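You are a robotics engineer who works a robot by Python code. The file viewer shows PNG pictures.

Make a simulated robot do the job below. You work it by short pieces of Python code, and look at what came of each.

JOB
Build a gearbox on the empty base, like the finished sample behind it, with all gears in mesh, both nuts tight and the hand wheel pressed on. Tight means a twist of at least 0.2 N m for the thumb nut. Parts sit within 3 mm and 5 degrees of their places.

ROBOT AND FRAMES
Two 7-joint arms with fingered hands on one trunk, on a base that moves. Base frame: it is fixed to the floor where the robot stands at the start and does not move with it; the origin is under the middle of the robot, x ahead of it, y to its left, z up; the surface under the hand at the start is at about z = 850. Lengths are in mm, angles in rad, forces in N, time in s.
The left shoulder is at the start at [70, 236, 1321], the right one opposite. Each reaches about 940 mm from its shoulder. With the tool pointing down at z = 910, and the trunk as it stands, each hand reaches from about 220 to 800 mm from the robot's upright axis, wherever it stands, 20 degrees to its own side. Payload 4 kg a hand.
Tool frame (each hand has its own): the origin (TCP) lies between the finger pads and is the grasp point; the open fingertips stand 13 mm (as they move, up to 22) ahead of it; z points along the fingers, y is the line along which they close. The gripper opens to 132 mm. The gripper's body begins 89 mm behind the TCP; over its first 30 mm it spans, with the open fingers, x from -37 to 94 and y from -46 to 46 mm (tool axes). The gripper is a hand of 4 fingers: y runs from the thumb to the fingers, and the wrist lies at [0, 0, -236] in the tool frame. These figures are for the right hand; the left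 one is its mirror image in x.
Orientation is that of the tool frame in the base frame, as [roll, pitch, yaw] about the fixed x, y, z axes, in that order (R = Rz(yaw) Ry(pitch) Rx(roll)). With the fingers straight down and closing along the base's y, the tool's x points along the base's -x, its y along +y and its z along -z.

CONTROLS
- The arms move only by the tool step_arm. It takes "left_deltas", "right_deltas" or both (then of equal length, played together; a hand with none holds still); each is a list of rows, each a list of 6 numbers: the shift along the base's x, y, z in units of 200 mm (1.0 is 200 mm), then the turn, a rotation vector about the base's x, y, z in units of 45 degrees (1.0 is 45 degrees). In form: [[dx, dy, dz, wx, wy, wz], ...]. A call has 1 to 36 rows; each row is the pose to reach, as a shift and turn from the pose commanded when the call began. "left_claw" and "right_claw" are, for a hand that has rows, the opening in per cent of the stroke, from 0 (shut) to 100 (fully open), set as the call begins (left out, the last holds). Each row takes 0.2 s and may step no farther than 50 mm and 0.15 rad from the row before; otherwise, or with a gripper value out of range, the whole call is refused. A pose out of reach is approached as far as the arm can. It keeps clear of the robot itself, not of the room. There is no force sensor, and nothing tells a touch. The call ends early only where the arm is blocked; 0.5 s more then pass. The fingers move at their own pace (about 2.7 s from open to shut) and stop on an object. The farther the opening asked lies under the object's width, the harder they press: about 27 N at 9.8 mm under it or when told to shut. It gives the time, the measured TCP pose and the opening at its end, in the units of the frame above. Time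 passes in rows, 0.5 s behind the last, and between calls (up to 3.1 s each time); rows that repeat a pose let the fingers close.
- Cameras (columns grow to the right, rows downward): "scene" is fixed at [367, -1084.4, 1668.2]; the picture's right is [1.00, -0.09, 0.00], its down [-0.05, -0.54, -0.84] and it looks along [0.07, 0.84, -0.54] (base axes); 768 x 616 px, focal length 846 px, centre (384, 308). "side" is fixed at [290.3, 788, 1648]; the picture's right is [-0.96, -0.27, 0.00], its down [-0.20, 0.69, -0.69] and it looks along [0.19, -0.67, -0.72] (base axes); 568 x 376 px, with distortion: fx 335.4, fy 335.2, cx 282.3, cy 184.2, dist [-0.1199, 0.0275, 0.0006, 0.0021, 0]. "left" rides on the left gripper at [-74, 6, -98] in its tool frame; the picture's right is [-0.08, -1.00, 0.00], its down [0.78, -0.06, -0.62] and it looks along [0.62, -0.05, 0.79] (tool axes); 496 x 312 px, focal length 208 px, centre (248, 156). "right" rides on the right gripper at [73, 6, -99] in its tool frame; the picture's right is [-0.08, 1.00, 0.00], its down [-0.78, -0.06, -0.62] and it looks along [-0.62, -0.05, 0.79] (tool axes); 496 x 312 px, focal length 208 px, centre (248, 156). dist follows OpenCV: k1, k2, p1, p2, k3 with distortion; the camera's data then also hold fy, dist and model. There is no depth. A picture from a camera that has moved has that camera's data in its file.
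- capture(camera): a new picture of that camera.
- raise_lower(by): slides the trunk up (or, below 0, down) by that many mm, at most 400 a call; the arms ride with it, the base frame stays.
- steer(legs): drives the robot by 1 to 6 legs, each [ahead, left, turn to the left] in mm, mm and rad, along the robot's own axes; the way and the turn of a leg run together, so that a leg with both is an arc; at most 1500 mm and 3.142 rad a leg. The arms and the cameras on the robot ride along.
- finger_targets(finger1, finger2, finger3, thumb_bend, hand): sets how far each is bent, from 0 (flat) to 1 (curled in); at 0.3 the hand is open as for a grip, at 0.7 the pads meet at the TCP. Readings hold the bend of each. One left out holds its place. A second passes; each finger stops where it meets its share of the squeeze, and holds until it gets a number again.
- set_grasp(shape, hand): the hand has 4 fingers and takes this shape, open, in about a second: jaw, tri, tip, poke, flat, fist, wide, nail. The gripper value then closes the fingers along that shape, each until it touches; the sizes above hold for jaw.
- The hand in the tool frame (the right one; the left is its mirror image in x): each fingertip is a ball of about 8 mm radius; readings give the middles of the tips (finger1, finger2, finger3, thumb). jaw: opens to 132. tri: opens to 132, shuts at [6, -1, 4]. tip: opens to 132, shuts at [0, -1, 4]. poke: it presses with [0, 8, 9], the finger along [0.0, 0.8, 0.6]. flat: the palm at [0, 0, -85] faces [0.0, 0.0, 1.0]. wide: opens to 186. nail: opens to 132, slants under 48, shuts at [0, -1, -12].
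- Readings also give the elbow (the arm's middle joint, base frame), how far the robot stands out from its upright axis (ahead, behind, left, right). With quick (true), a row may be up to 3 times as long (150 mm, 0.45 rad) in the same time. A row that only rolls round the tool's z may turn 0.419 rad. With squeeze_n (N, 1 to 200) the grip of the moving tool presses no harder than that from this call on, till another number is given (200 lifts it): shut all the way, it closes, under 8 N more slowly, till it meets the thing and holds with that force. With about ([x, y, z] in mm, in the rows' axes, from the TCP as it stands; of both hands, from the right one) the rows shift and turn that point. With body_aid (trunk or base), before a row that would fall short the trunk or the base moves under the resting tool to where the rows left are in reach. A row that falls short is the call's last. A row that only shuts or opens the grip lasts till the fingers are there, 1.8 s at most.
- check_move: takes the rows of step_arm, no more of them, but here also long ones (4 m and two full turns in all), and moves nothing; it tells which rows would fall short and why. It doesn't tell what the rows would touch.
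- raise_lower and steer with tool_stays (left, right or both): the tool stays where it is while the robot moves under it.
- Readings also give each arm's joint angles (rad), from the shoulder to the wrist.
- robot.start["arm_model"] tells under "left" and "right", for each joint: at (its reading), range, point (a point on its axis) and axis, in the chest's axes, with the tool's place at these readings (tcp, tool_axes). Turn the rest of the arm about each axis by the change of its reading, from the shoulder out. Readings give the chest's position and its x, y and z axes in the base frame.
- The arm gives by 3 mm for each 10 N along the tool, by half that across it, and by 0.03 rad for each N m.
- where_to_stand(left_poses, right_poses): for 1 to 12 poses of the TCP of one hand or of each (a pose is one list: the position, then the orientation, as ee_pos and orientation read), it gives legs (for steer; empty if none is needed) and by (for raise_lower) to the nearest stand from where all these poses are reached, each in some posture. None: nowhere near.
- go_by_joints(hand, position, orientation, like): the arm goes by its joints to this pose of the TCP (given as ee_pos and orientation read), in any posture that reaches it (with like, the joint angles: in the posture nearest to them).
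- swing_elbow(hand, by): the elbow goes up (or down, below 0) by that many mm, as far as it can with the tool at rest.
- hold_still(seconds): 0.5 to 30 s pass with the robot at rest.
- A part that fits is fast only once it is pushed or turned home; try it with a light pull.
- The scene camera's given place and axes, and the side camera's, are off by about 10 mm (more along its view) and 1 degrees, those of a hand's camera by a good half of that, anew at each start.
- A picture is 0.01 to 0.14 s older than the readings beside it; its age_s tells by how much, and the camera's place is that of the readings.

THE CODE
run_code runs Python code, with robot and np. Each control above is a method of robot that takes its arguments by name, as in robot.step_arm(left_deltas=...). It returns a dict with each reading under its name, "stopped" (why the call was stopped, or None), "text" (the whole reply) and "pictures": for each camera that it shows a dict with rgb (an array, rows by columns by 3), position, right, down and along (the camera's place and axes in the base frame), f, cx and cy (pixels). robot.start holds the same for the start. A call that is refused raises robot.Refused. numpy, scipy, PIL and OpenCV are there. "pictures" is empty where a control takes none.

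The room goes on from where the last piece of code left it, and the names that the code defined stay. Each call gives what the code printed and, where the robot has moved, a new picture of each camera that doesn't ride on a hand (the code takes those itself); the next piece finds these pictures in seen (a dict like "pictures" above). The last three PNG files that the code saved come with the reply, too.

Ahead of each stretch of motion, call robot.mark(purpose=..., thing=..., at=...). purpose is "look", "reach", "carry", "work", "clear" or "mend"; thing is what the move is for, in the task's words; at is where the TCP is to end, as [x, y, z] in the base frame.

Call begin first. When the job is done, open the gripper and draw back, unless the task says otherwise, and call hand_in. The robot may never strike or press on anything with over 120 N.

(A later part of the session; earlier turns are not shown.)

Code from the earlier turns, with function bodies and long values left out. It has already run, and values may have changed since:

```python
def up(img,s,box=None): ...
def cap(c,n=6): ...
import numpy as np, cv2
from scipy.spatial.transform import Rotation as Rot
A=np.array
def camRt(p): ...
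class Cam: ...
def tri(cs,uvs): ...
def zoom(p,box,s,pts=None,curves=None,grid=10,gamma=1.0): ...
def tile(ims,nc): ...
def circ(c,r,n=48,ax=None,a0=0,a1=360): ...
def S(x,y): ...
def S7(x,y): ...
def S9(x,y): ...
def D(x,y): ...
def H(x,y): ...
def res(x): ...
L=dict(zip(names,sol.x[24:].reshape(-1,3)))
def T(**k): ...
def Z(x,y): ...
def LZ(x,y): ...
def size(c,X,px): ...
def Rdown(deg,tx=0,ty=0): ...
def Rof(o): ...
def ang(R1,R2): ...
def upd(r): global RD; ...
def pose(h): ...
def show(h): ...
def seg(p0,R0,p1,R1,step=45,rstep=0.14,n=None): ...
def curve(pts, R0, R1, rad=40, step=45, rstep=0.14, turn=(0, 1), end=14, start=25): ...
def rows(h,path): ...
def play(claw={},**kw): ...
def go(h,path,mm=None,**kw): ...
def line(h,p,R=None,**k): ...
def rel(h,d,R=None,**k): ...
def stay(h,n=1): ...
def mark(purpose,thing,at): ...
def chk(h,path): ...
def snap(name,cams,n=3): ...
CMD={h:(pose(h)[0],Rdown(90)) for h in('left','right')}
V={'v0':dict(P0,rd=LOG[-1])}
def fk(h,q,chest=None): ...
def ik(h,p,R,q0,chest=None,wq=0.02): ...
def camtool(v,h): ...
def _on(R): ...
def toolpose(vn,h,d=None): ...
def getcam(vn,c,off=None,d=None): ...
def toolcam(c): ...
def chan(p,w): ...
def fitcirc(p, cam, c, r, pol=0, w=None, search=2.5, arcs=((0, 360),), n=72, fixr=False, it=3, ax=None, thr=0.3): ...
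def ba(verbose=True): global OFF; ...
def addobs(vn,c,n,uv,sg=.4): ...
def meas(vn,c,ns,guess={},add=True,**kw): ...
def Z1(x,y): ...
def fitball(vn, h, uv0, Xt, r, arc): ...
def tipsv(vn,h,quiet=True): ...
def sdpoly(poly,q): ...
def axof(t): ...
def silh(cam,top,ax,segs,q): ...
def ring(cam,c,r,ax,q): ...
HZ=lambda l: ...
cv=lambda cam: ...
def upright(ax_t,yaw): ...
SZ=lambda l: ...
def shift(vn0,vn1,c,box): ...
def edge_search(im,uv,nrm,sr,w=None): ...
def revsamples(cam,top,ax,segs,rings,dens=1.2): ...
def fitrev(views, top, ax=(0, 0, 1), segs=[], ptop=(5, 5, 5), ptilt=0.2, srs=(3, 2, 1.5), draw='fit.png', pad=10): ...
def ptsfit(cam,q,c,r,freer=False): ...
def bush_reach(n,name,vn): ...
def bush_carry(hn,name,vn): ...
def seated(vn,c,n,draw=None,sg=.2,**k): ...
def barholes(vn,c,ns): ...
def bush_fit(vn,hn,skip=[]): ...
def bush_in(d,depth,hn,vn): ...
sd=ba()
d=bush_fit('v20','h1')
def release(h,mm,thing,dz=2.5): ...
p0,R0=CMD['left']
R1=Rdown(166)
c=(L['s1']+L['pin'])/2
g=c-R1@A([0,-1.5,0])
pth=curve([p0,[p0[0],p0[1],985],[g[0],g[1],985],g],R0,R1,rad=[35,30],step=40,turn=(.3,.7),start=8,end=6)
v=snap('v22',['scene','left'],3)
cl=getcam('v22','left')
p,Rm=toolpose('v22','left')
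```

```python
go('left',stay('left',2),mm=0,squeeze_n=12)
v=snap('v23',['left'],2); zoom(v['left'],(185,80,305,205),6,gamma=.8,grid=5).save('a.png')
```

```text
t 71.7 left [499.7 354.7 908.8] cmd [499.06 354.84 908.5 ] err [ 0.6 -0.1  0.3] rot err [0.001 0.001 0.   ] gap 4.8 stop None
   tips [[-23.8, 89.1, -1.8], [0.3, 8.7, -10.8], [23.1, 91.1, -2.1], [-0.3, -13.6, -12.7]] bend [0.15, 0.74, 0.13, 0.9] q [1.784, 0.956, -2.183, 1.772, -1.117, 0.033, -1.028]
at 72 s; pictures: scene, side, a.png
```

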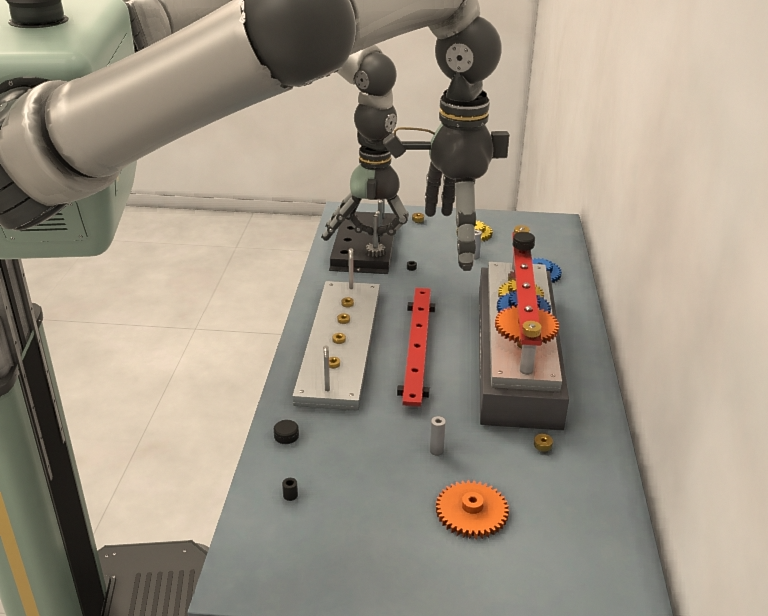

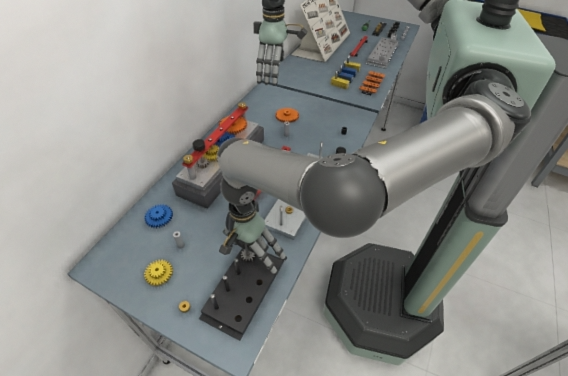

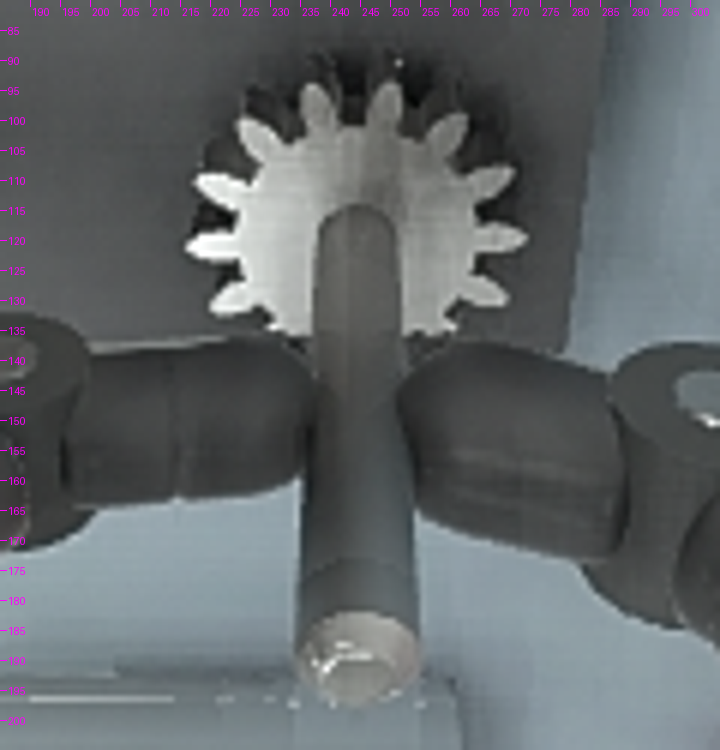

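```python
def shaft_carry(Bn,name,vn,zc=1025,yt=-2):
    p0,R0=CMD['left']; R1=R0; tgt=L[Bn]+[0,0,8]-R1@A([0,yt,55]); mark('carry',name,tgt-[0,0,28])
    p1=p0+[0,0,26]
    pth=[(p0+[0,0,z],R0) for z in (6,15,26)]+curve([p1,[p0[0],p0[1],zc],[tgt[0],tgt[1],zc],tgt],R0,R1,rad=[45,28],step=38,start=16,end=7)
    go('left',pth)
    v=snap(vn,['scene','left'],4); u=getcam(vn,'scene').proj(L[Bn])
    zoom(v['left'],(0,0,496,312),3,grid=20).save('a.png'); zoom(v['scene'],(u[0]-35,u[1]-75,u[0]+35,u[1]+25),11,grid=5).save('b.png')
shaft_carry('B1','input shaft','v24')
```

```text
t 75.0 left [434.7 174.9 941.3] cmd [434.47 174.73 941.11] err [0.2 0.2 0.2] rot err [ 0.001 -0.001  0.   ] gap 4.3 stop None
   tips [[-22.6, 78.2, 4.4], [-0.2, 7.6, -10.8], [22.6, 83.5, 2.6], [-0.3, -13.6, -12.7]] bend [0.26, 0.74, 0.18, 0.9] q [1.796, 0.644, -2.077, 2.096, -1.162, -0.028, -0.414]
at 75 s; pictures: scene, side, a.png, b.png
```

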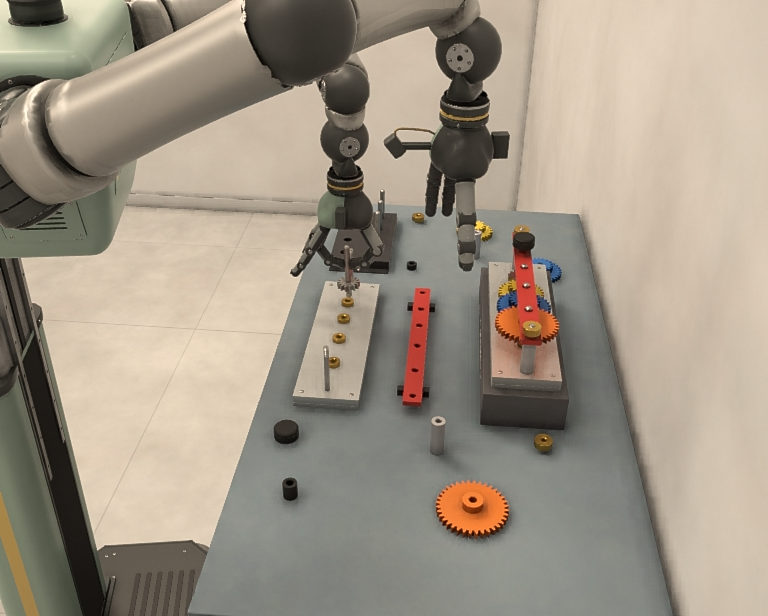

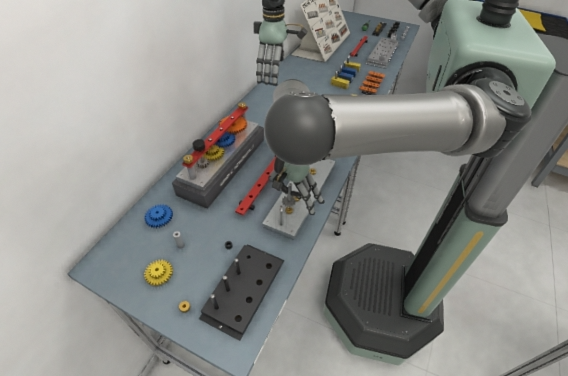

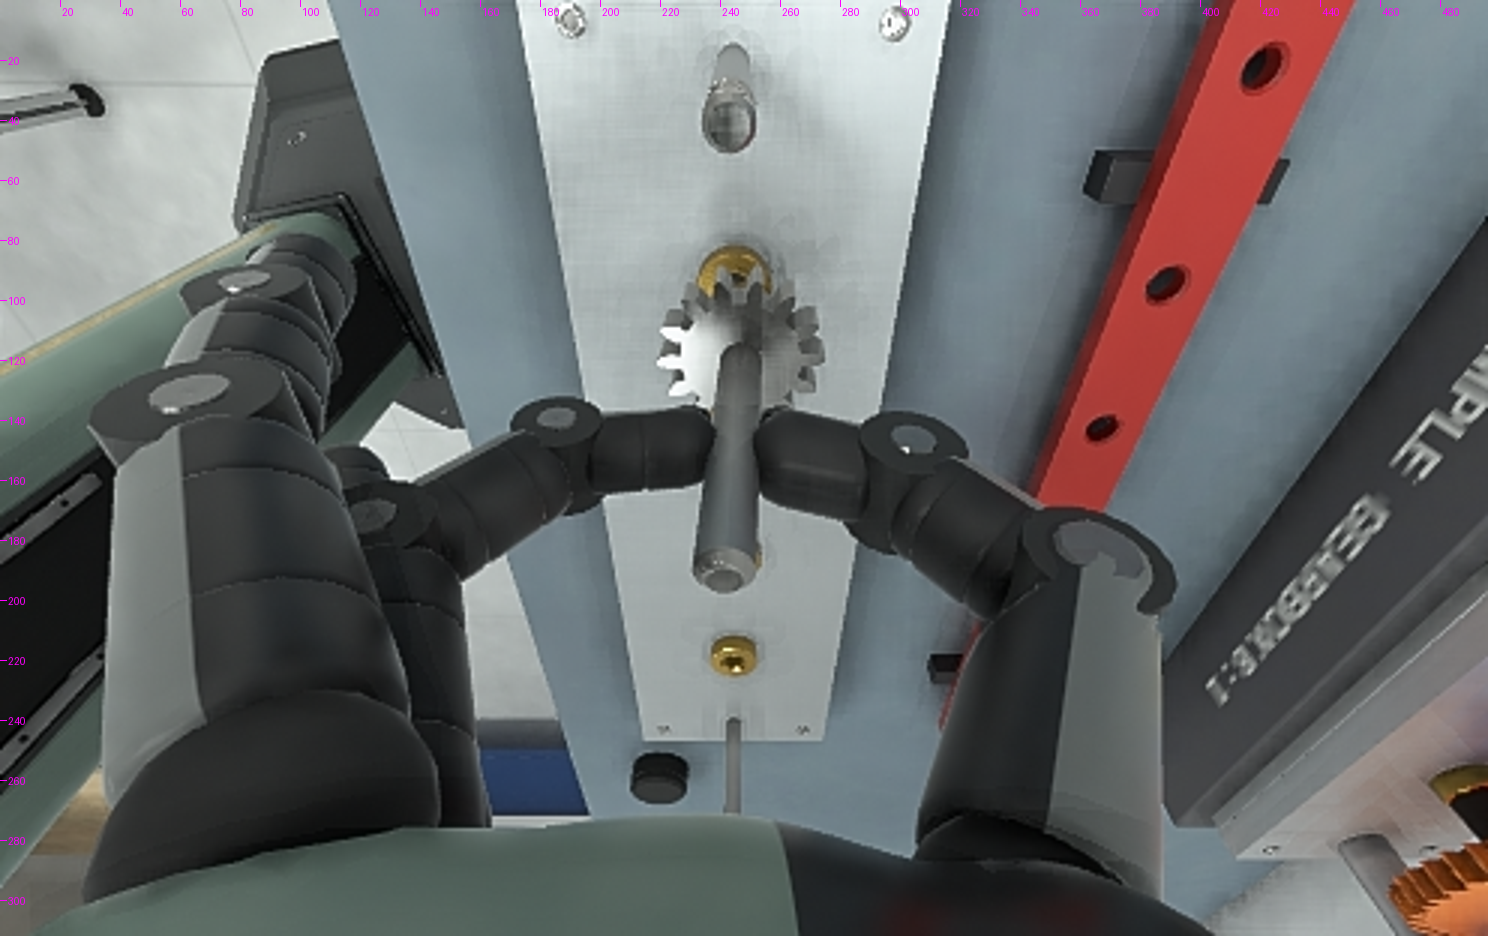

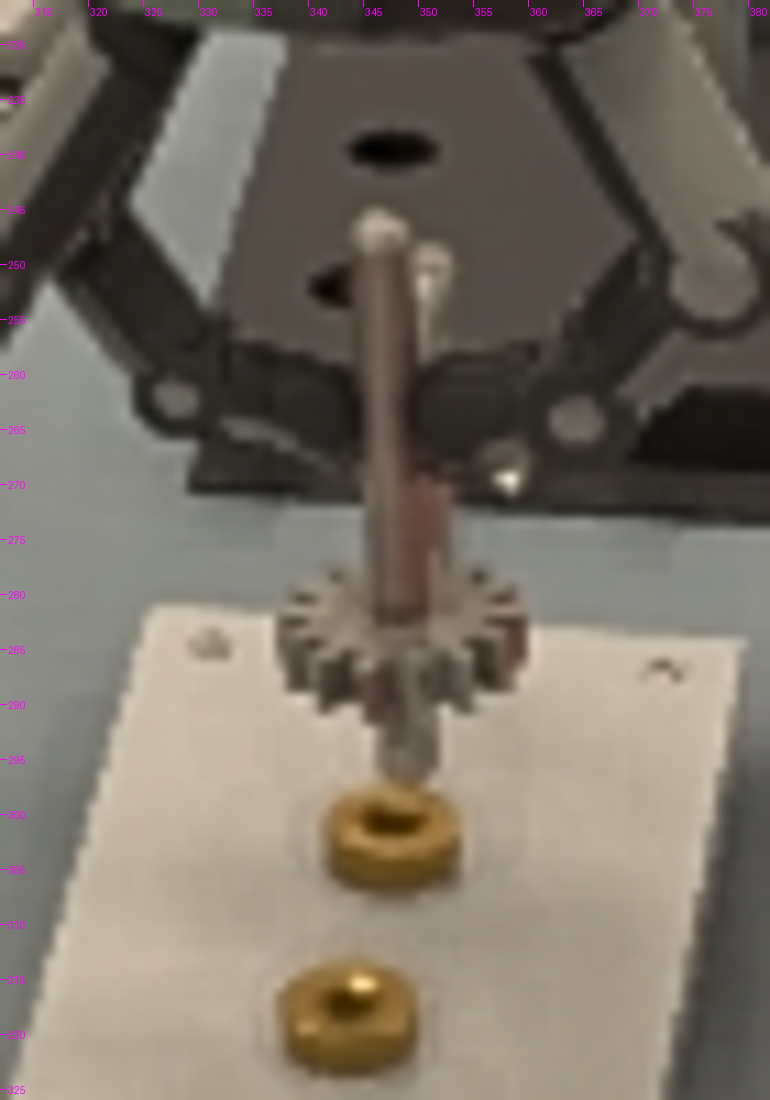

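```python
seated('v24','scene','B1'); seated('v24','left','B4'); seated('v24','left','B1',boxes=[(225,75,265,89),(228,75,237,97)],sg=.4,draw='c.png')
addobs('v24','left','cNR',H(643,741),.4); addobs('v24','left','cFR',H(825,741),.4)
cl=getcam('v24','left')
g=fitcirc(V['v24']['left'],cl,L['r1'],6.4,1,[1,0,0],search=.9); print(g['r'],g['c']-L['r1']); 
if abs(g['r']-6.4)<.25: addobs('v24','left','r1',g['uv'],.3)
sd=ba(); cl=getcam('v24','left'); cs=getcam('v24','scene')
tile([zoom(V['v24']['left'],(212,85,282,205),9,grid=5),zoom(V['v24']['scene'],(332,240,364,310),15.4,grid=5)],2).save('a.png')
```

```text
fit top [436.86 174.14 878.11] tilt [0. 0.] sd [0.214 0.33  0.01  0.    0.   ] mad 0.09
fit top [404.09  -0.19 878.32] tilt [-0. -0.] sd [0.157 0.234 0.01  0.    0.   ] mad 0.26
fit top [436.7  175.62 878.11] tilt [-0.  0.] sd [0.148 0.12  0.01  0.    0.   ] mad 0.32
6.446042961539138 [0.174 1.091 0.   ]
scene [ 6.87 -1.52 -6.22] [-0.001  0.011 -0.003] sd [2.8 1.7 2.4]
side [-1.58 -2.29  9.6 ] [-0.007  0.009  0.005] sd [2.7 2.9 1.8]
left [ 4.01  6.85 -6.42] [-0.006  0.     0.008] sd [0.4 0.4 0.6]
right [2.7  5.94 7.59] [-0.002  0.007  0.001] sd [0.6 0.6 0.6]
('v24', 'scene') rms 0.2 bad [] d  
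('v24', 'left') rms 0.35 bad [] d [-0.1  -0.65  0.28] [-0.7  0.2 -0.1]
at 75 s; pictures: c.png, a.png
```

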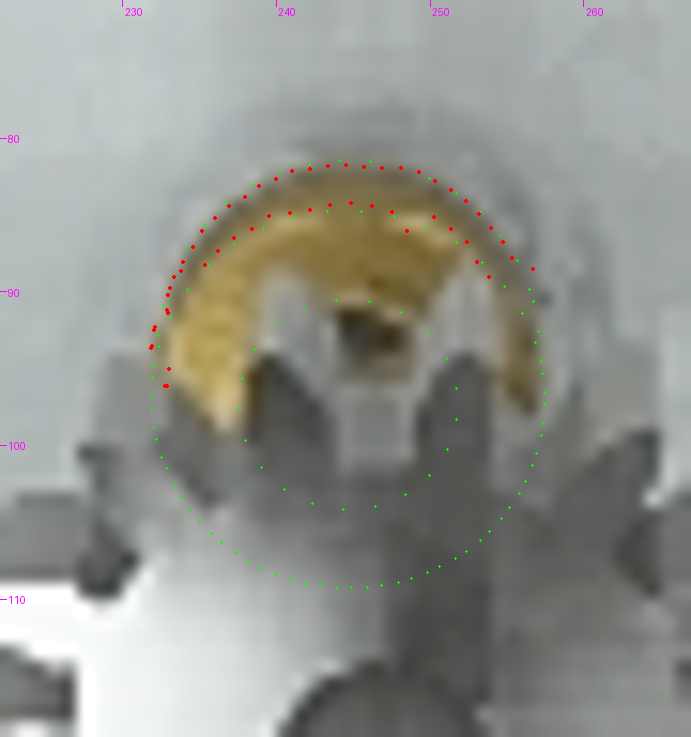

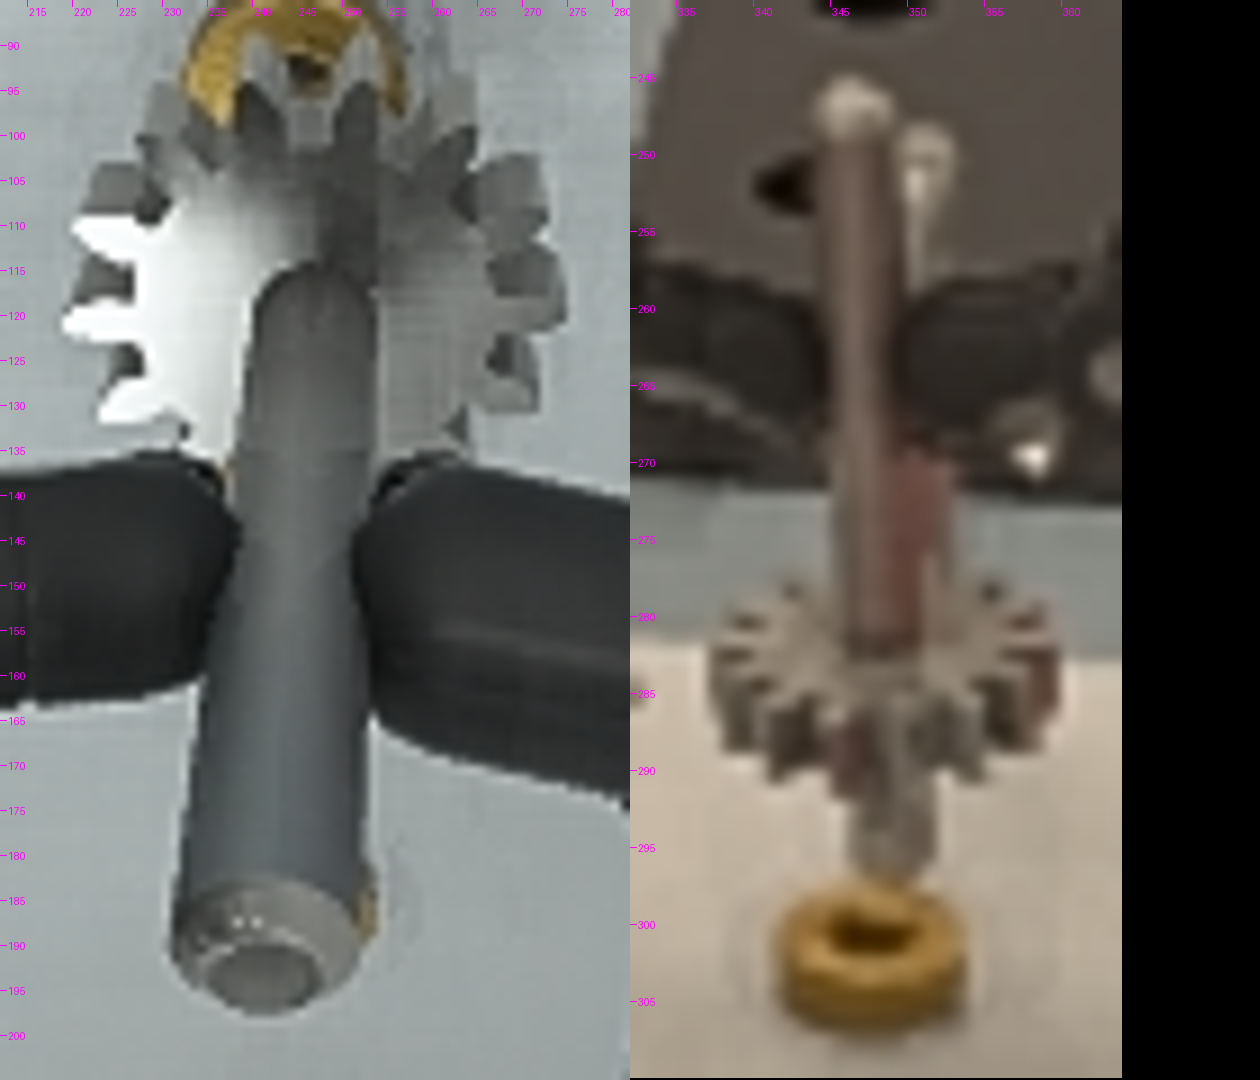

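```python
HZ=lambda x,y:(212+x/9,85+y/9); SZ=lambda x,y:(332+(x-630)/15.4,240+y/15.4)
def tri2(cams,uvs):
    X=tri(cams,uvs); print(X.round(2),[(c.proj(X)-u).round(2).tolist() for c,u in zip(cams,uvs)]); return X
tp=tri2([cl,cs],[HZ(264,979),SZ(852,95)])
pc=tri2([cl,cs],[HZ(314,315),SZ(882,645)])
ax=(tp-pc)/np.linalg.norm(tp-pc); print(ax,np.linalg.norm(tp-pc))
for l in (28,30,32): print(l,cs.proj(pc-ax*l),SZ(893,868),pc-ax*l-L['B1'])
```

```text
[435.69 175.42 986.47] [[0.56, -0.07], [-0.15, -0.02]]
[438.01 173.97 916.65] [[0.25, -0.03], [-0.1, -0.0]]
[-0.033  0.021  0.999] 69.86816754164202
28 [349.032 295.702] (349.0779220779221, 296.3636363636364) [ 2.746 -1.091 10.831]
30 [349.087 296.679] (349.0779220779221, 296.3636363636364) [ 2.813 -1.133  8.833]
32 [349.141 297.654] (349.0779220779221, 296.3636363636364) [ 2.879 -1.174  6.834]
at 75 s; pictures: none, as the robot has not moved
```

```python
def align(h,pt,ax,target,k=1.):
    p0,R0=CMD[h]; v=np.cross(ax,[0,0,1]); Rc=Rot.from_rotvec(v*k).as_matrix()
    return A(target,float)+Rc@(p0-pt),Rc@R0
foot=pc-ax*30
p1,R1=align('left',foot,ax,L['B1'])
go('left',[(p1+[0,0,z],R1) for z in (5.5,2.5,-1,-5,-10,-15,-19,-21.5)])
v=snap('v25',['scene','left'],3)
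tile([zoom(v['left'],(202,85,292,205),7,grid=5),zoom(v['scene'],(328,250,368,315),13,grid=5,curves=[cs.proj(circ(L['B1']+[0,0,10],20,28))])],2).save('a.png')
```

```text
t 77.1 left [433.6 173.3 913.7] cmd [433.47 174.73 910.91] err [ 0.1 -1.4  2.8] rot err [-0.001 -0.001  0.   ] gap 4.3 stop None
   tips [[-22.6, 78.2, 4.4], [-0.2, 7.6, -10.8], [22.6, 83.5, 2.6], [-0.3, -13.6, -12.7]] bend [0.26, 0.74, 0.18, 0.9] q [1.731, 0.604, -2.098, 2.026, -1.147, -0.042, -0.442]
at 77 s; pictures: scene, side, a.png
```

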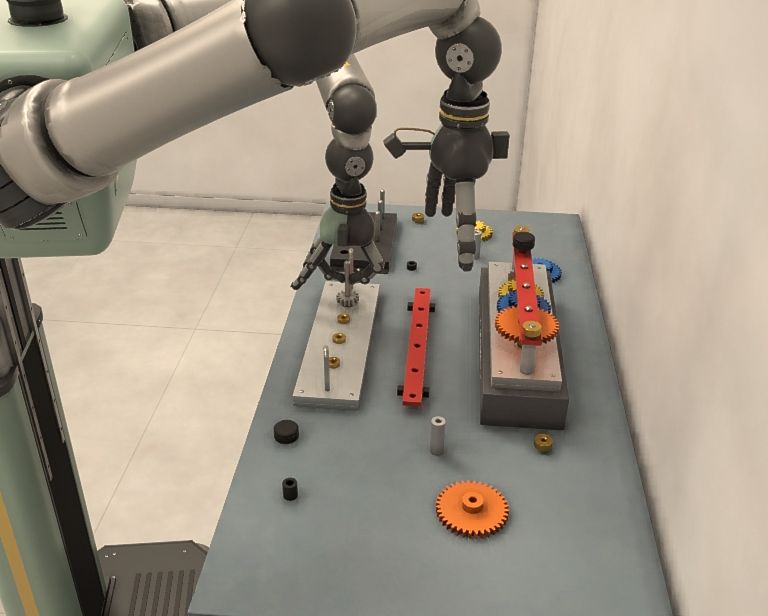

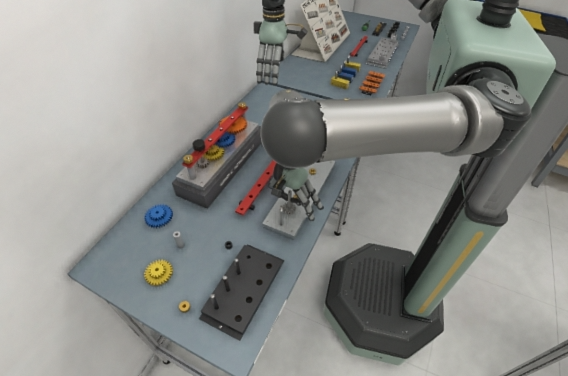

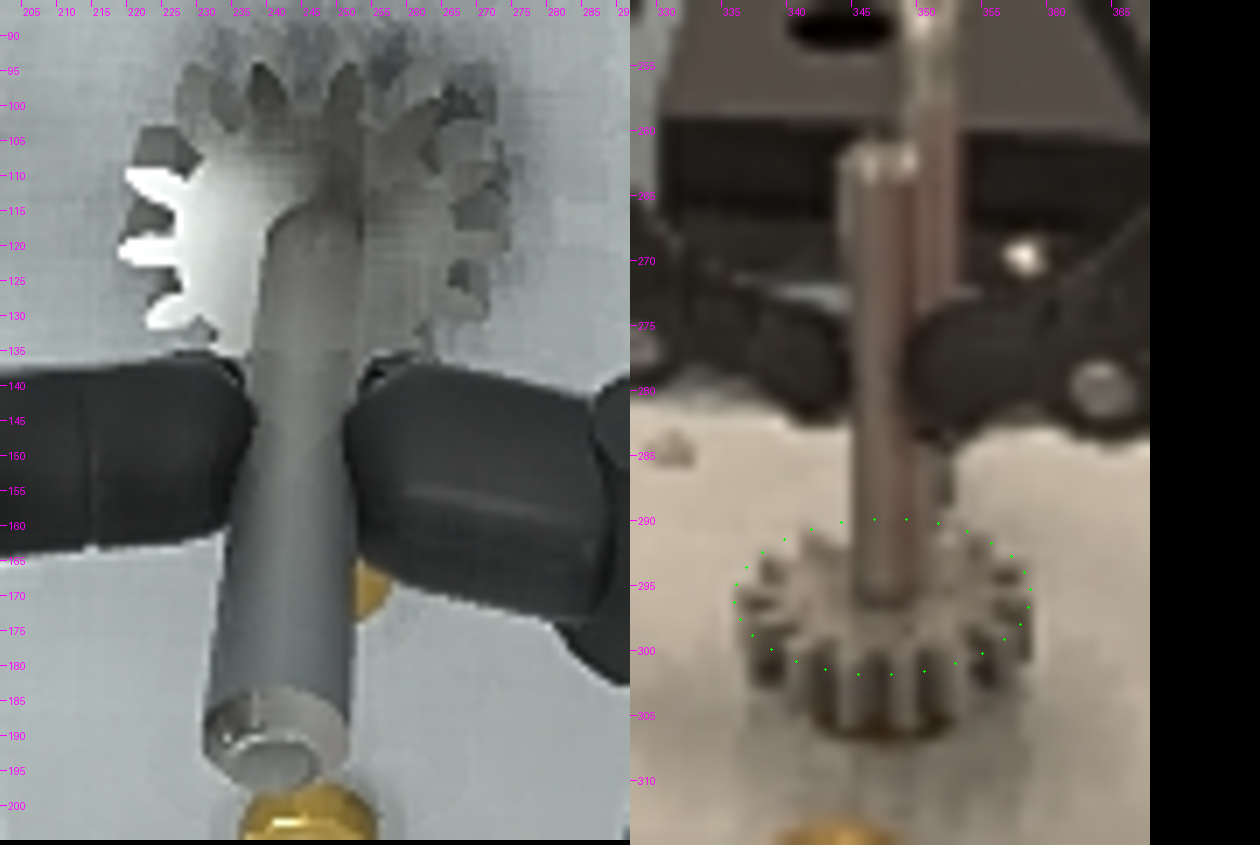

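```python
def shaft_reach(c,name,vn):
    release('left',26,'shaft',2)
    p0,R0=CMD['left']; R1=Rdown(166); g=A(c)-R1@A([0,-2,0]); g[2]=908.5; mark('reach',name,g)
    pth=curve([p0,[p0[0],p0[1],995],[g[0],g[1],985],g],R0,R1,rad=[30,35],step=42,turn=(.3,.7),start=10,end=6)
    go('left',pth)
    v=snap(vn,['scene','left'],3); cl=getcam(vn,'left')
    zoom(v['left'],(185,60,305,205),7,grid=5,gamma=.7,curves=[cl.proj(circ([c[0],c[1],z],5,20)) for z in (869.8,931)]).save('a.png')
cl=getcam('v22','left'); b=cl.onz(H(732,96),869.8); print(b,L['s2'],cl.onz(H(729,180),934.5))
shaft_reach((b+L['s2'])/2,'second shaft','v26')
```

```text
[509.786 406.066 869.8  ] [509.776 405.351 933.024] [509.92  405.687 934.5  ]
t 82.0 left [508.5 407.5 909.3] cmd [507.84 406.19 908.5 ] err [0.7 1.3 0.8] rot err [ 0.001  0.003 -0.001] gap 27.1 stop None
   tips [[-23.5, 101.1, -10.7], [-0.8, 20.5, -10.7], [22.6, 100.5, -11.3], [-0.8, -23.5, -11.3]] bend [0.02, 0.67, 0.02, 0.51] q [1.752, 1.023, -2.159, 1.66, -1.133, 0.054, -1.196]
at 82 s; pictures: scene, side, a.png
```

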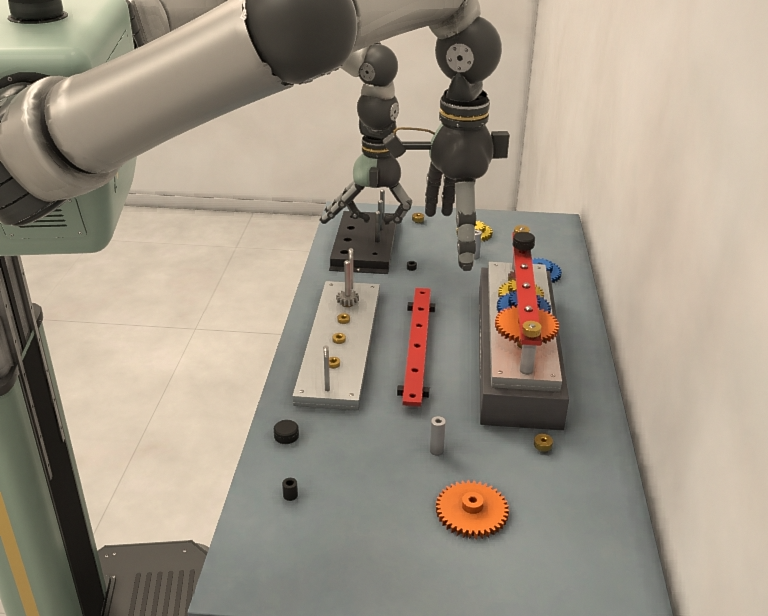

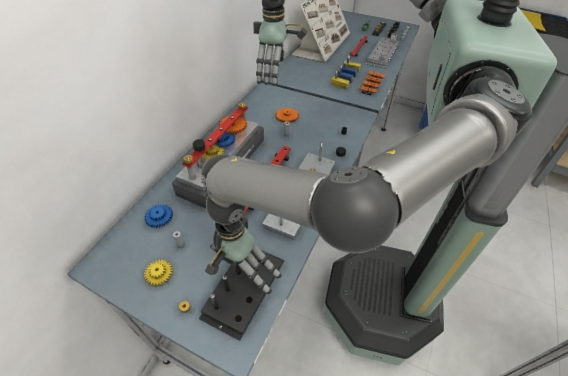

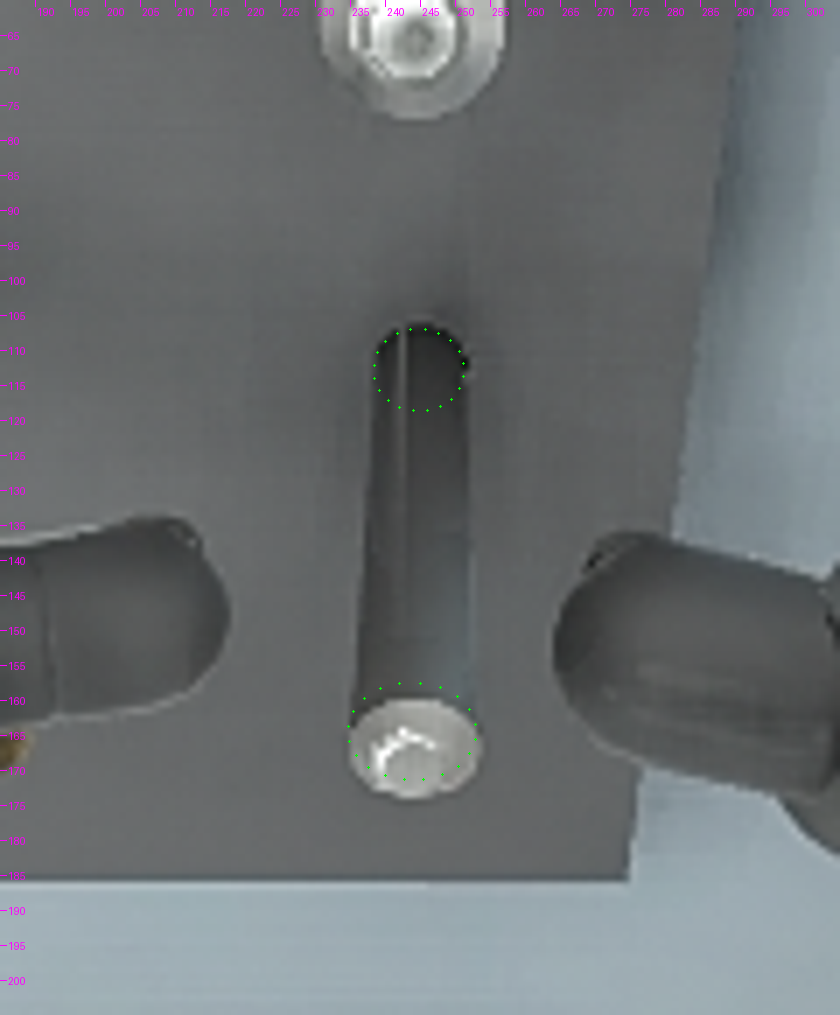

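```python
cl=getcam('v26','left'); s3b=cl.onz((243.9,65.3),934.5); print(s3b)
go('left',[(CMD['left'][0]+[-.3,-1.1,0],CMD['left'][1])]+[(CMD['left'][0]+[-.3,-1.1,0],CMD['left'][1])]*2,mm=0,squeeze_n=12)
if 2<RD['left_finger_gap']<9: shaft_carry('B2','second shaft','v27',zc=1030,yt=-3.5)
```

```text
[519.484 456.924 934.5  ]
t 83.1 left [508.5 405.9 908. ] cmd [507.54 405.09 908.5 ] err [ 1.   0.8 -0.5] rot err [ 0.001  0.003 -0.001] gap 7.7 stop None
   tips [[-22.9, 100.0, -9.8], [-0.2, 9.8, -10.3], [23.1, 99.8, -10.2], [0.1, -15.4, -11.8]] bend [0.03, 0.73, 0.03, 0.57] q [1.752, 1.021, -2.157, 1.662, -1.133, 0.052, -1.192]
t 87.6 left [423.5 123.4 940. ] cmd [423.11 123.61 940.89] err [ 0.4 -0.2 -0.9] rot err [ 0.003  0.002 -0.001] gap 4.8 stop None
   tips [[-22.8, 79.5, 3.1], [-0.5, 8.1, -11.1], [23.0, 79.4, 2.9], [-1.4, -13.8, -13.4]] bend [0.25, 0.74, 0.25, 0.9] q [1.794, 0.496, -2.072, 2.091, -1.136, -0.019, -0.274]
at 88 s; pictures: scene, side, a.png, b.png
```

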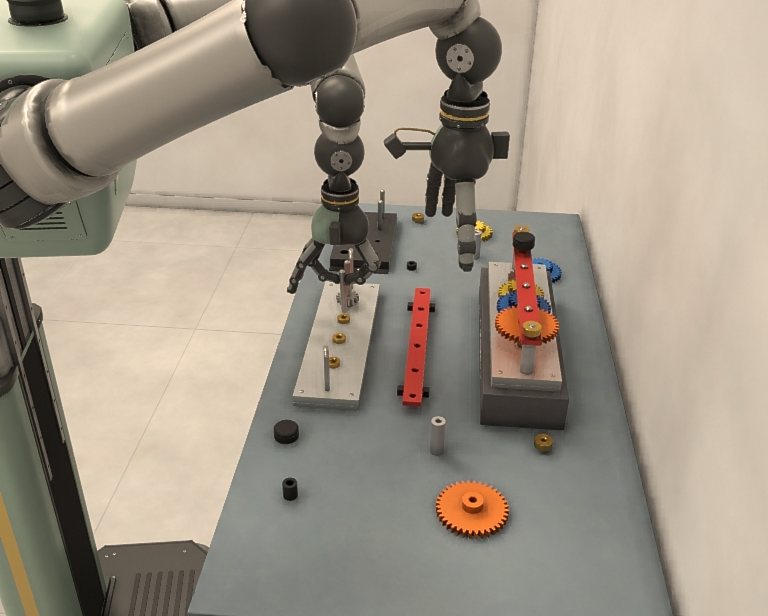

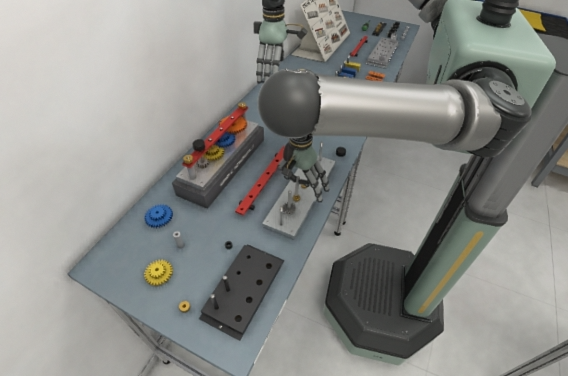

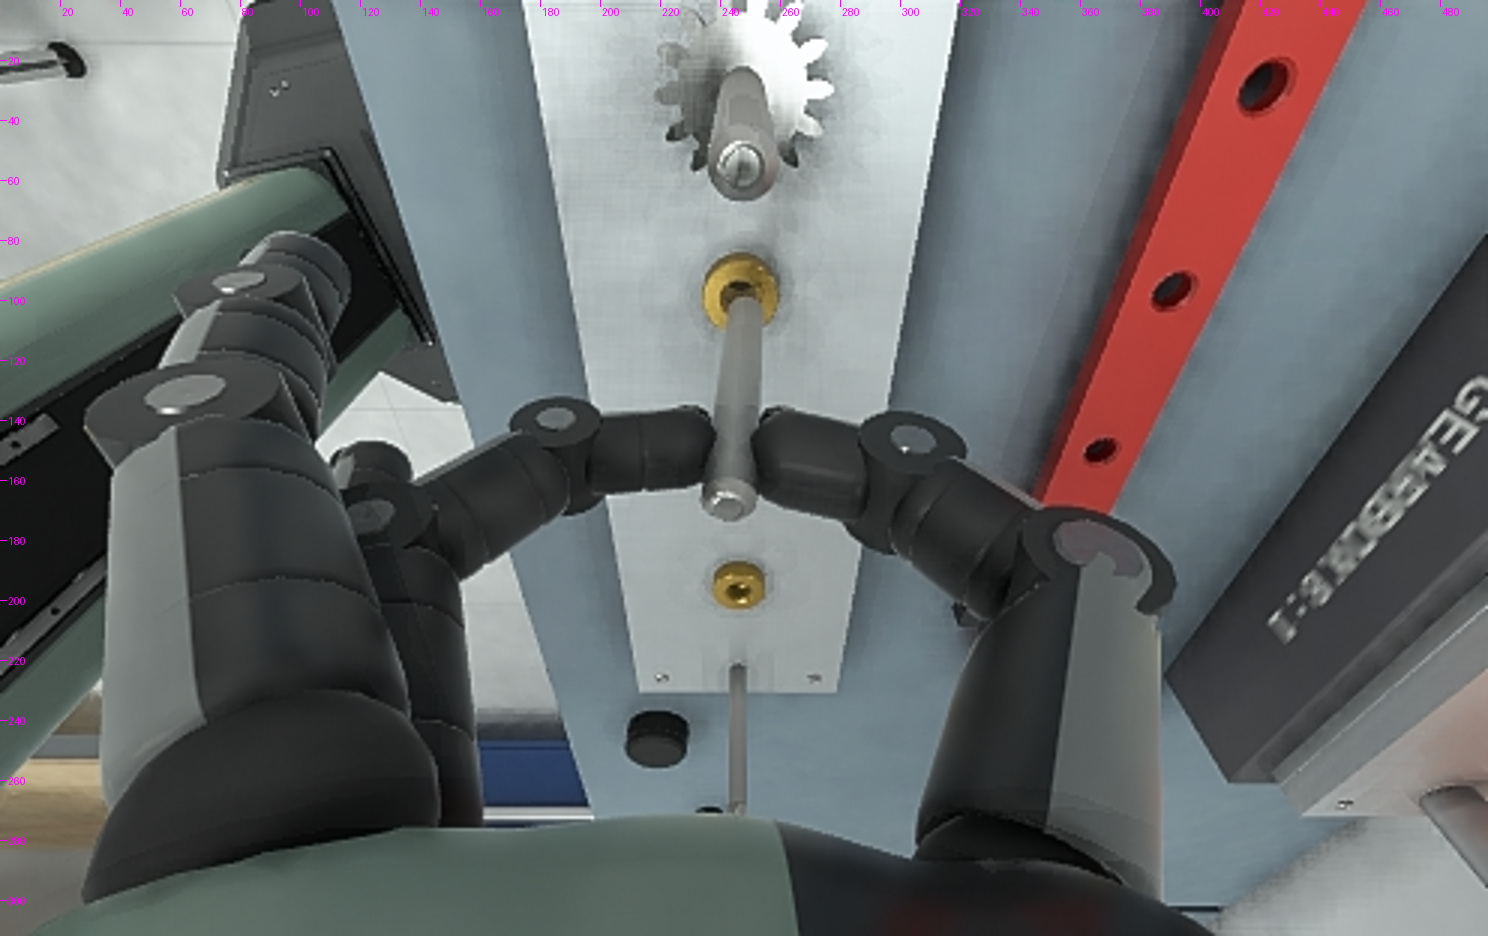

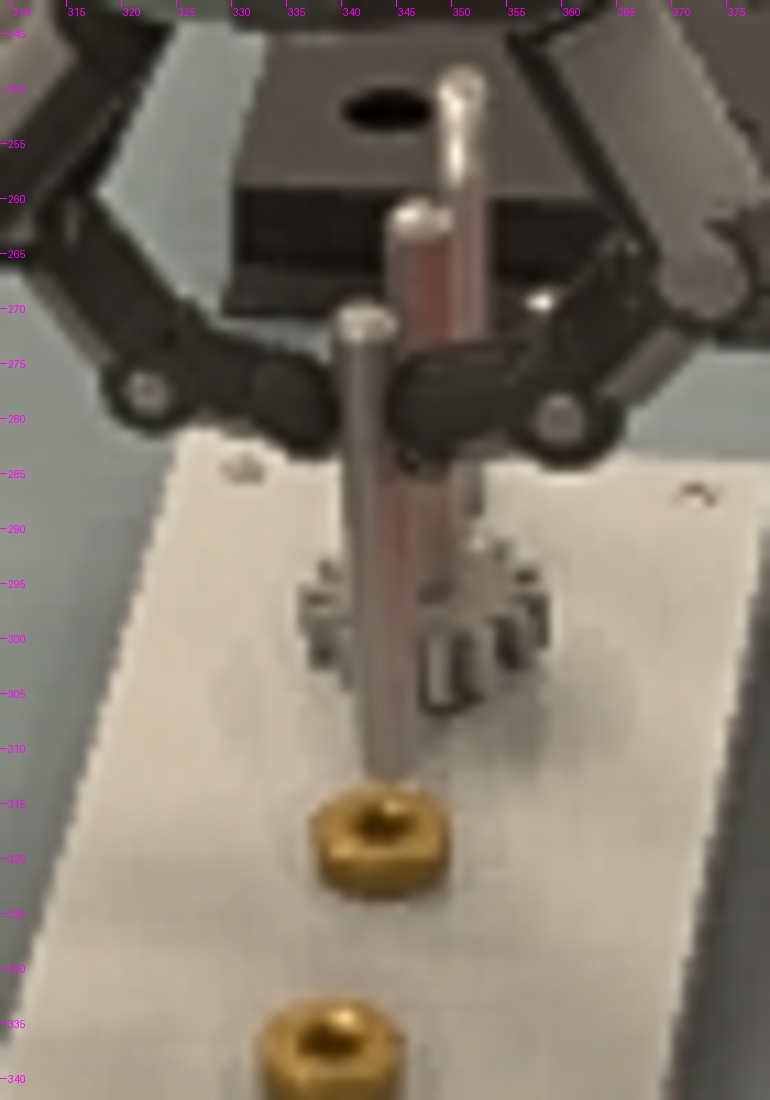

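```python
SHAFT=[(0,3,3,5),(3,5,78,5),(78,5,81,3.2)]
def shaft_fit(vn,Bn,refs,skipL=[],skipS=[]):
    v=V[vn]
    for n,k in refs: seated(vn,'left',n,**k)
    ba(); cl=getcam(vn,'left'); cs=getcam(vn,'scene'); p,Rm=toolpose(vn,'left')
    top,ax=fitrev([dict(p=v['left'],cam=cl,rings=[(3,5,[(-170,-10)])],skip=[(200,133,290,165)]+skipL),dict(p=v['scene'],cam=cs,k=.5,skip=skipS)],p+Rm@A([0,-1.5,-26]),ax=Rm@A([0,.035,-1]),segs=SHAFT,ptilt=.05,ptop=(2,2,2))
    foot=top-ax*81; print('foot-B',foot-L[Bn],'top in tool',Rm.T@(top-p),'axis',Rm.T@ax); return foot,ax
addobs('v27','left','cNR',H(639,692),.4); addobs('v27','left','cFR',H(837,692),.4)
foot,ax=shaft_fit('v27','B2',[('B2',dict(skip=[(239,97,255,130)],draw='c.png')),('B4',{})],skipS=[(344.5,250,360,306),(300,273,400,285)])
```

```text
fit top [426.91 122.34 877.89] tilt [0. 0.] sd [0.078 0.092 0.01  0.    0.   ] mad 0.23
fit top [403.51  -2.18 877.91] tilt [-0. -0.] sd [0.129 0.172 0.01  0.    0.   ] mad 0.24
scene [ 7.2  -1.49 -5.84] [-0.     0.011 -0.003] sd [2.8 1.7 2.4]
side [-1.72 -2.37  9.68] [-0.007  0.009  0.005] sd [2.7 2.9 1.8]
left [ 4.11  6.81 -6.55] [-0.006  0.     0.008] sd [0.4 0.4 0.6]
right [2.7  5.89 7.61] [-0.003  0.007  0.001] sd [0.6 0.6 0.6]
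('v27', 'left') rms 0.15 bad [] d [-0.2   0.19  0.07] [-0.2  0.1  0.2]
fit top [424.52 123.75 968.24] tilt [-0.044  0.004] sd [0.118 0.321 0.308 0.002 0.003] mad 0.22
foot-B [1.354 0.719 9.323] top in tool [ -0.506  -1.062 -28.17 ] axis [ 0.005  0.046 -0.999]
at 88 s; pictures: c.png, fit.png
```

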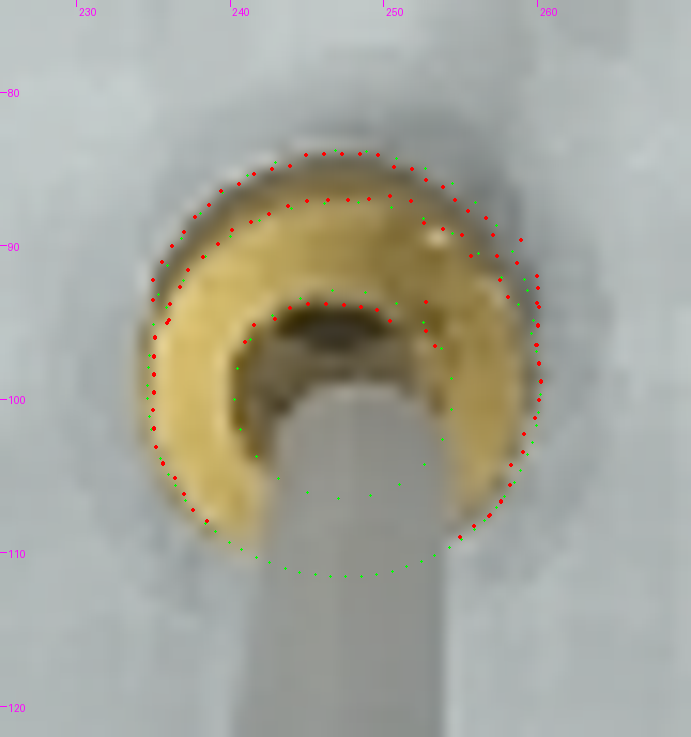

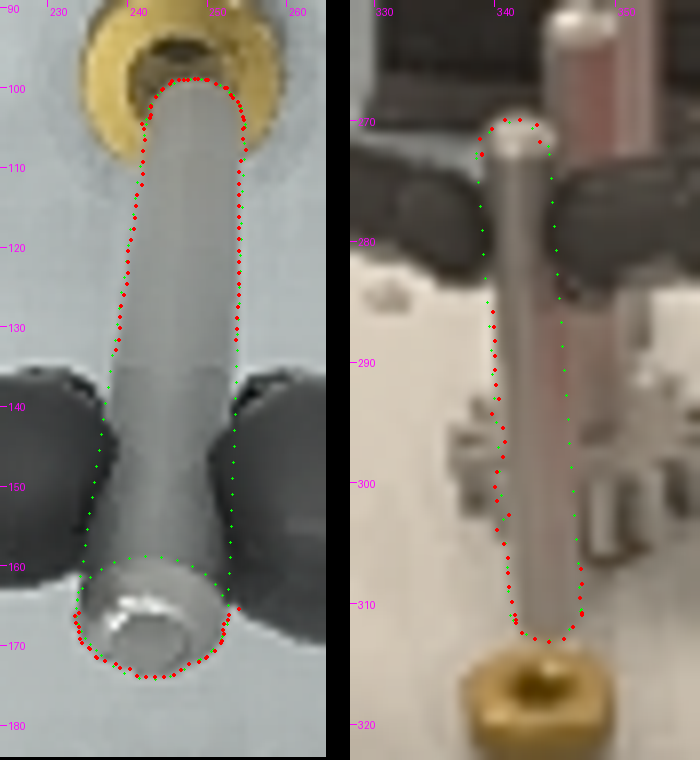

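```python
def shaft_in(foot,ax,Bn,vn):
    p1,R1=align('left',foot,ax,L[Bn])
    go('left',[(p1+[0,0,z],R1) for z in (5.5,2.5,-1,-5,-10,-15,-19,-21.8)])
    v=snap(vn,['scene','left'],3); cs=getcam(vn,'scene'); u=cs.proj(L[Bn]); cl=getcam(vn,'left')
    tile([zoom(v['left'],(202,85,292,205),7,grid=5,curves=[cl.proj(circ(L[Bn]+[0,0,61],3,16))]),zoom(v['scene'],(u[0]-20,u[1]-50,u[0]+20,u[1]+15),13,grid=5,curves=[cs.proj(circ(L[Bn]+[0,0,61],3,12))])],2).save('a.png')
shaft_in(foot,ax,'B2','v28')
```

```text
t 89.4 left [424.1 122.1 911.4] cmd [424.09 122.69 909.93] err [ 0.  -0.6  1.5] rot err [ 0.    -0.004 -0.001] gap 4.9 stop None
   tips [[-22.8, 79.5, 3.1], [-0.5, 8.1, -11.1], [23.0, 79.4, 2.9], [-1.4, -13.8, -13.4]] bend [0.25, 0.74, 0.25, 0.9] q [1.73, 0.469, -2.093, 2.012, -1.11, -0.021, -0.325]
at 89 s; pictures: scene, side, a.png
```

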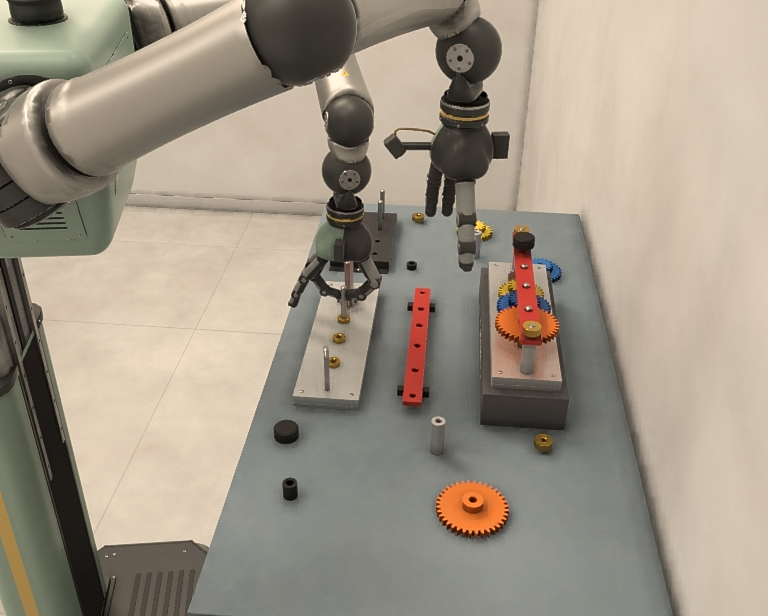

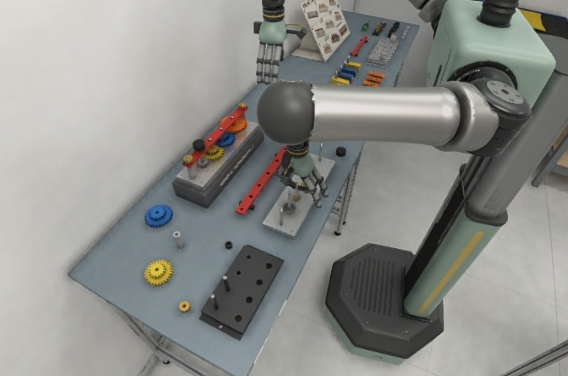

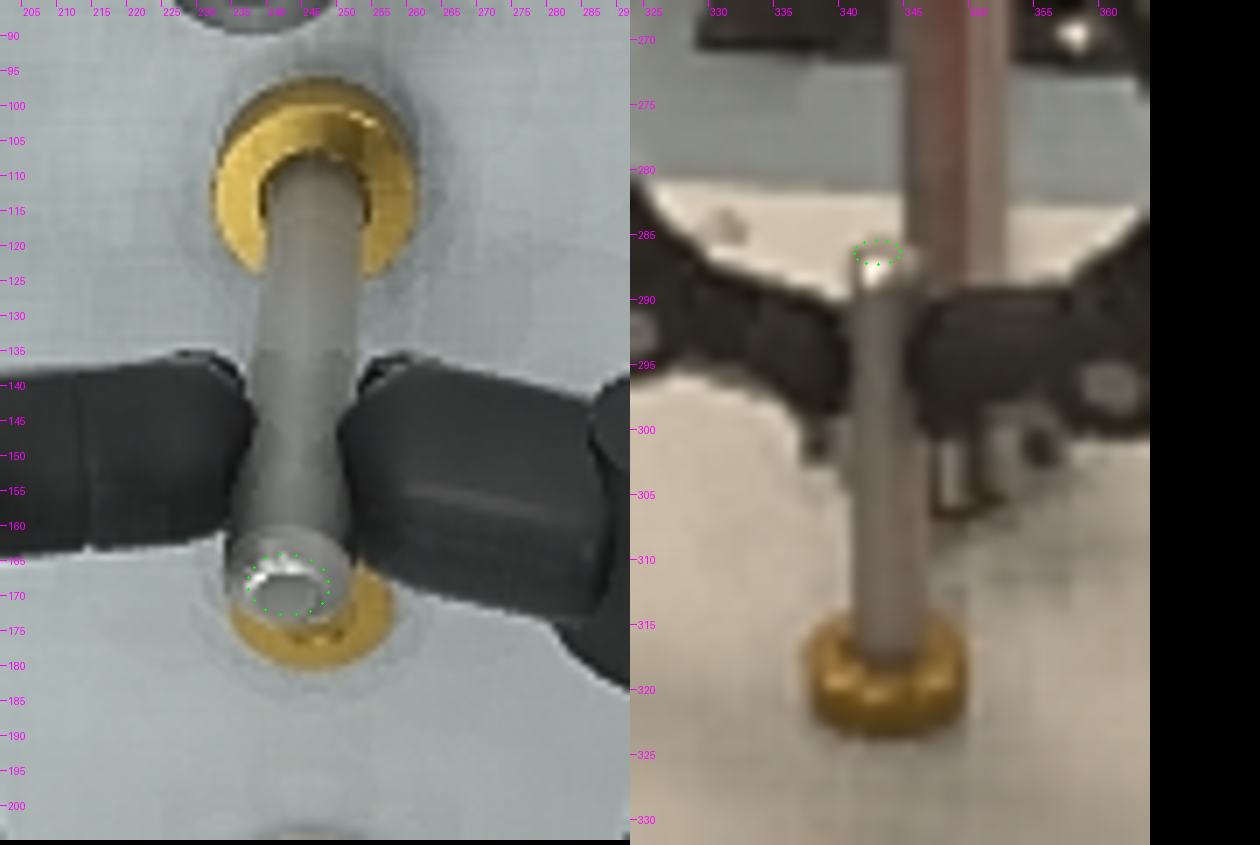

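```python
def shaft_carry(Bn,name,vn,zc=1030):
    p0,R0=CMD['left']; R1=upright(A([0,.045,-.999]),166); tgt=L[Bn]+[0,0,8]-R1@A([-.5,-4.8,52.8]); mark('carry',name,tgt-[0,0,28])
    p1=p0+[0,0,26]
    pth=[(p0+[0,0,z],R0) for z in (6,15,26)]+curve([p1,[p0[0],p0[1],zc],[tgt[0],tgt[1],zc],tgt],R0,R1,rad=[45,28],step=40,start=16,end=7,turn=(.1,.8))
    go('left',pth)
    v=snap(vn,['scene','left'],4)
    zoom(v['left'],(0,0,496,312),3,grid=20).save('b.png')
def shaft_close(vn,c):
    # centre on the shaft from its top as seen by the hand camera, then close
    cl=getcam(vn,'left'); p,Rm=toolpose(vn,'left')
    top,ax=fitrev([dict(p=V[vn]['left'],cam=cl,rings=[(3,5,[(-170,-10)])],skip=[(0,0,500,125)])],[c[0],c[1],935],segs=SHAFT,ptilt=.004,ptop=(2,2,.2),draw='c.png')
    t=Rm.T@(top-ax*15-p); print('in tool',t); d=Rm@A([t[0],0,0])*.8 if abs(t[0])>.7 else np.zeros(3)
    go('left',[(CMD['left'][0]+d,CMD['left'][1])]*(4 if d.any() else 2),mm=0,squeeze_n=12)
shaft_reach(s3b,'third shaft','v29')
cl=getcam('v29','left'); p,Rm=toolpose('v29','left')
top,ax=fitrev([dict(p=V['v29']['left'],cam=cl,rings=[(3,5,[(-170,-10)])],skip=[(0,0,500,125)])],[s3b[0],s3b[1],935],segs=SHAFT,ptilt=.004,ptop=(2,2,.2),draw='c.png'); print(Rm.T@(top-p))
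```

```text
t 94.4 left [518.7 457.6 908.8] cmd [517.54 457.41 908.5 ] err [1.2 0.2 0.3] rot err [-0.    -0.001  0.004] gap 25.3 stop None
   tips [[-22.0, 102.8, -12.5], [0.5, 21.3, -10.3], [22.8, 101.9, -12.4], [-0.1, -23.0, -13.4]] bend [0.02, 0.68, 0.02, 0.51] q [1.775, 1.056, -2.187, 1.539, -1.133, 0.11, -1.335]
fit top [519.79 456.16 934.95] tilt [0.003 0.   ] sd [0.072 0.185 0.193 0.003 0.004] mad 0.25
[  1.14   -1.416 -26.149]
at 94 s; pictures: scene, side, a.png, c.png
```

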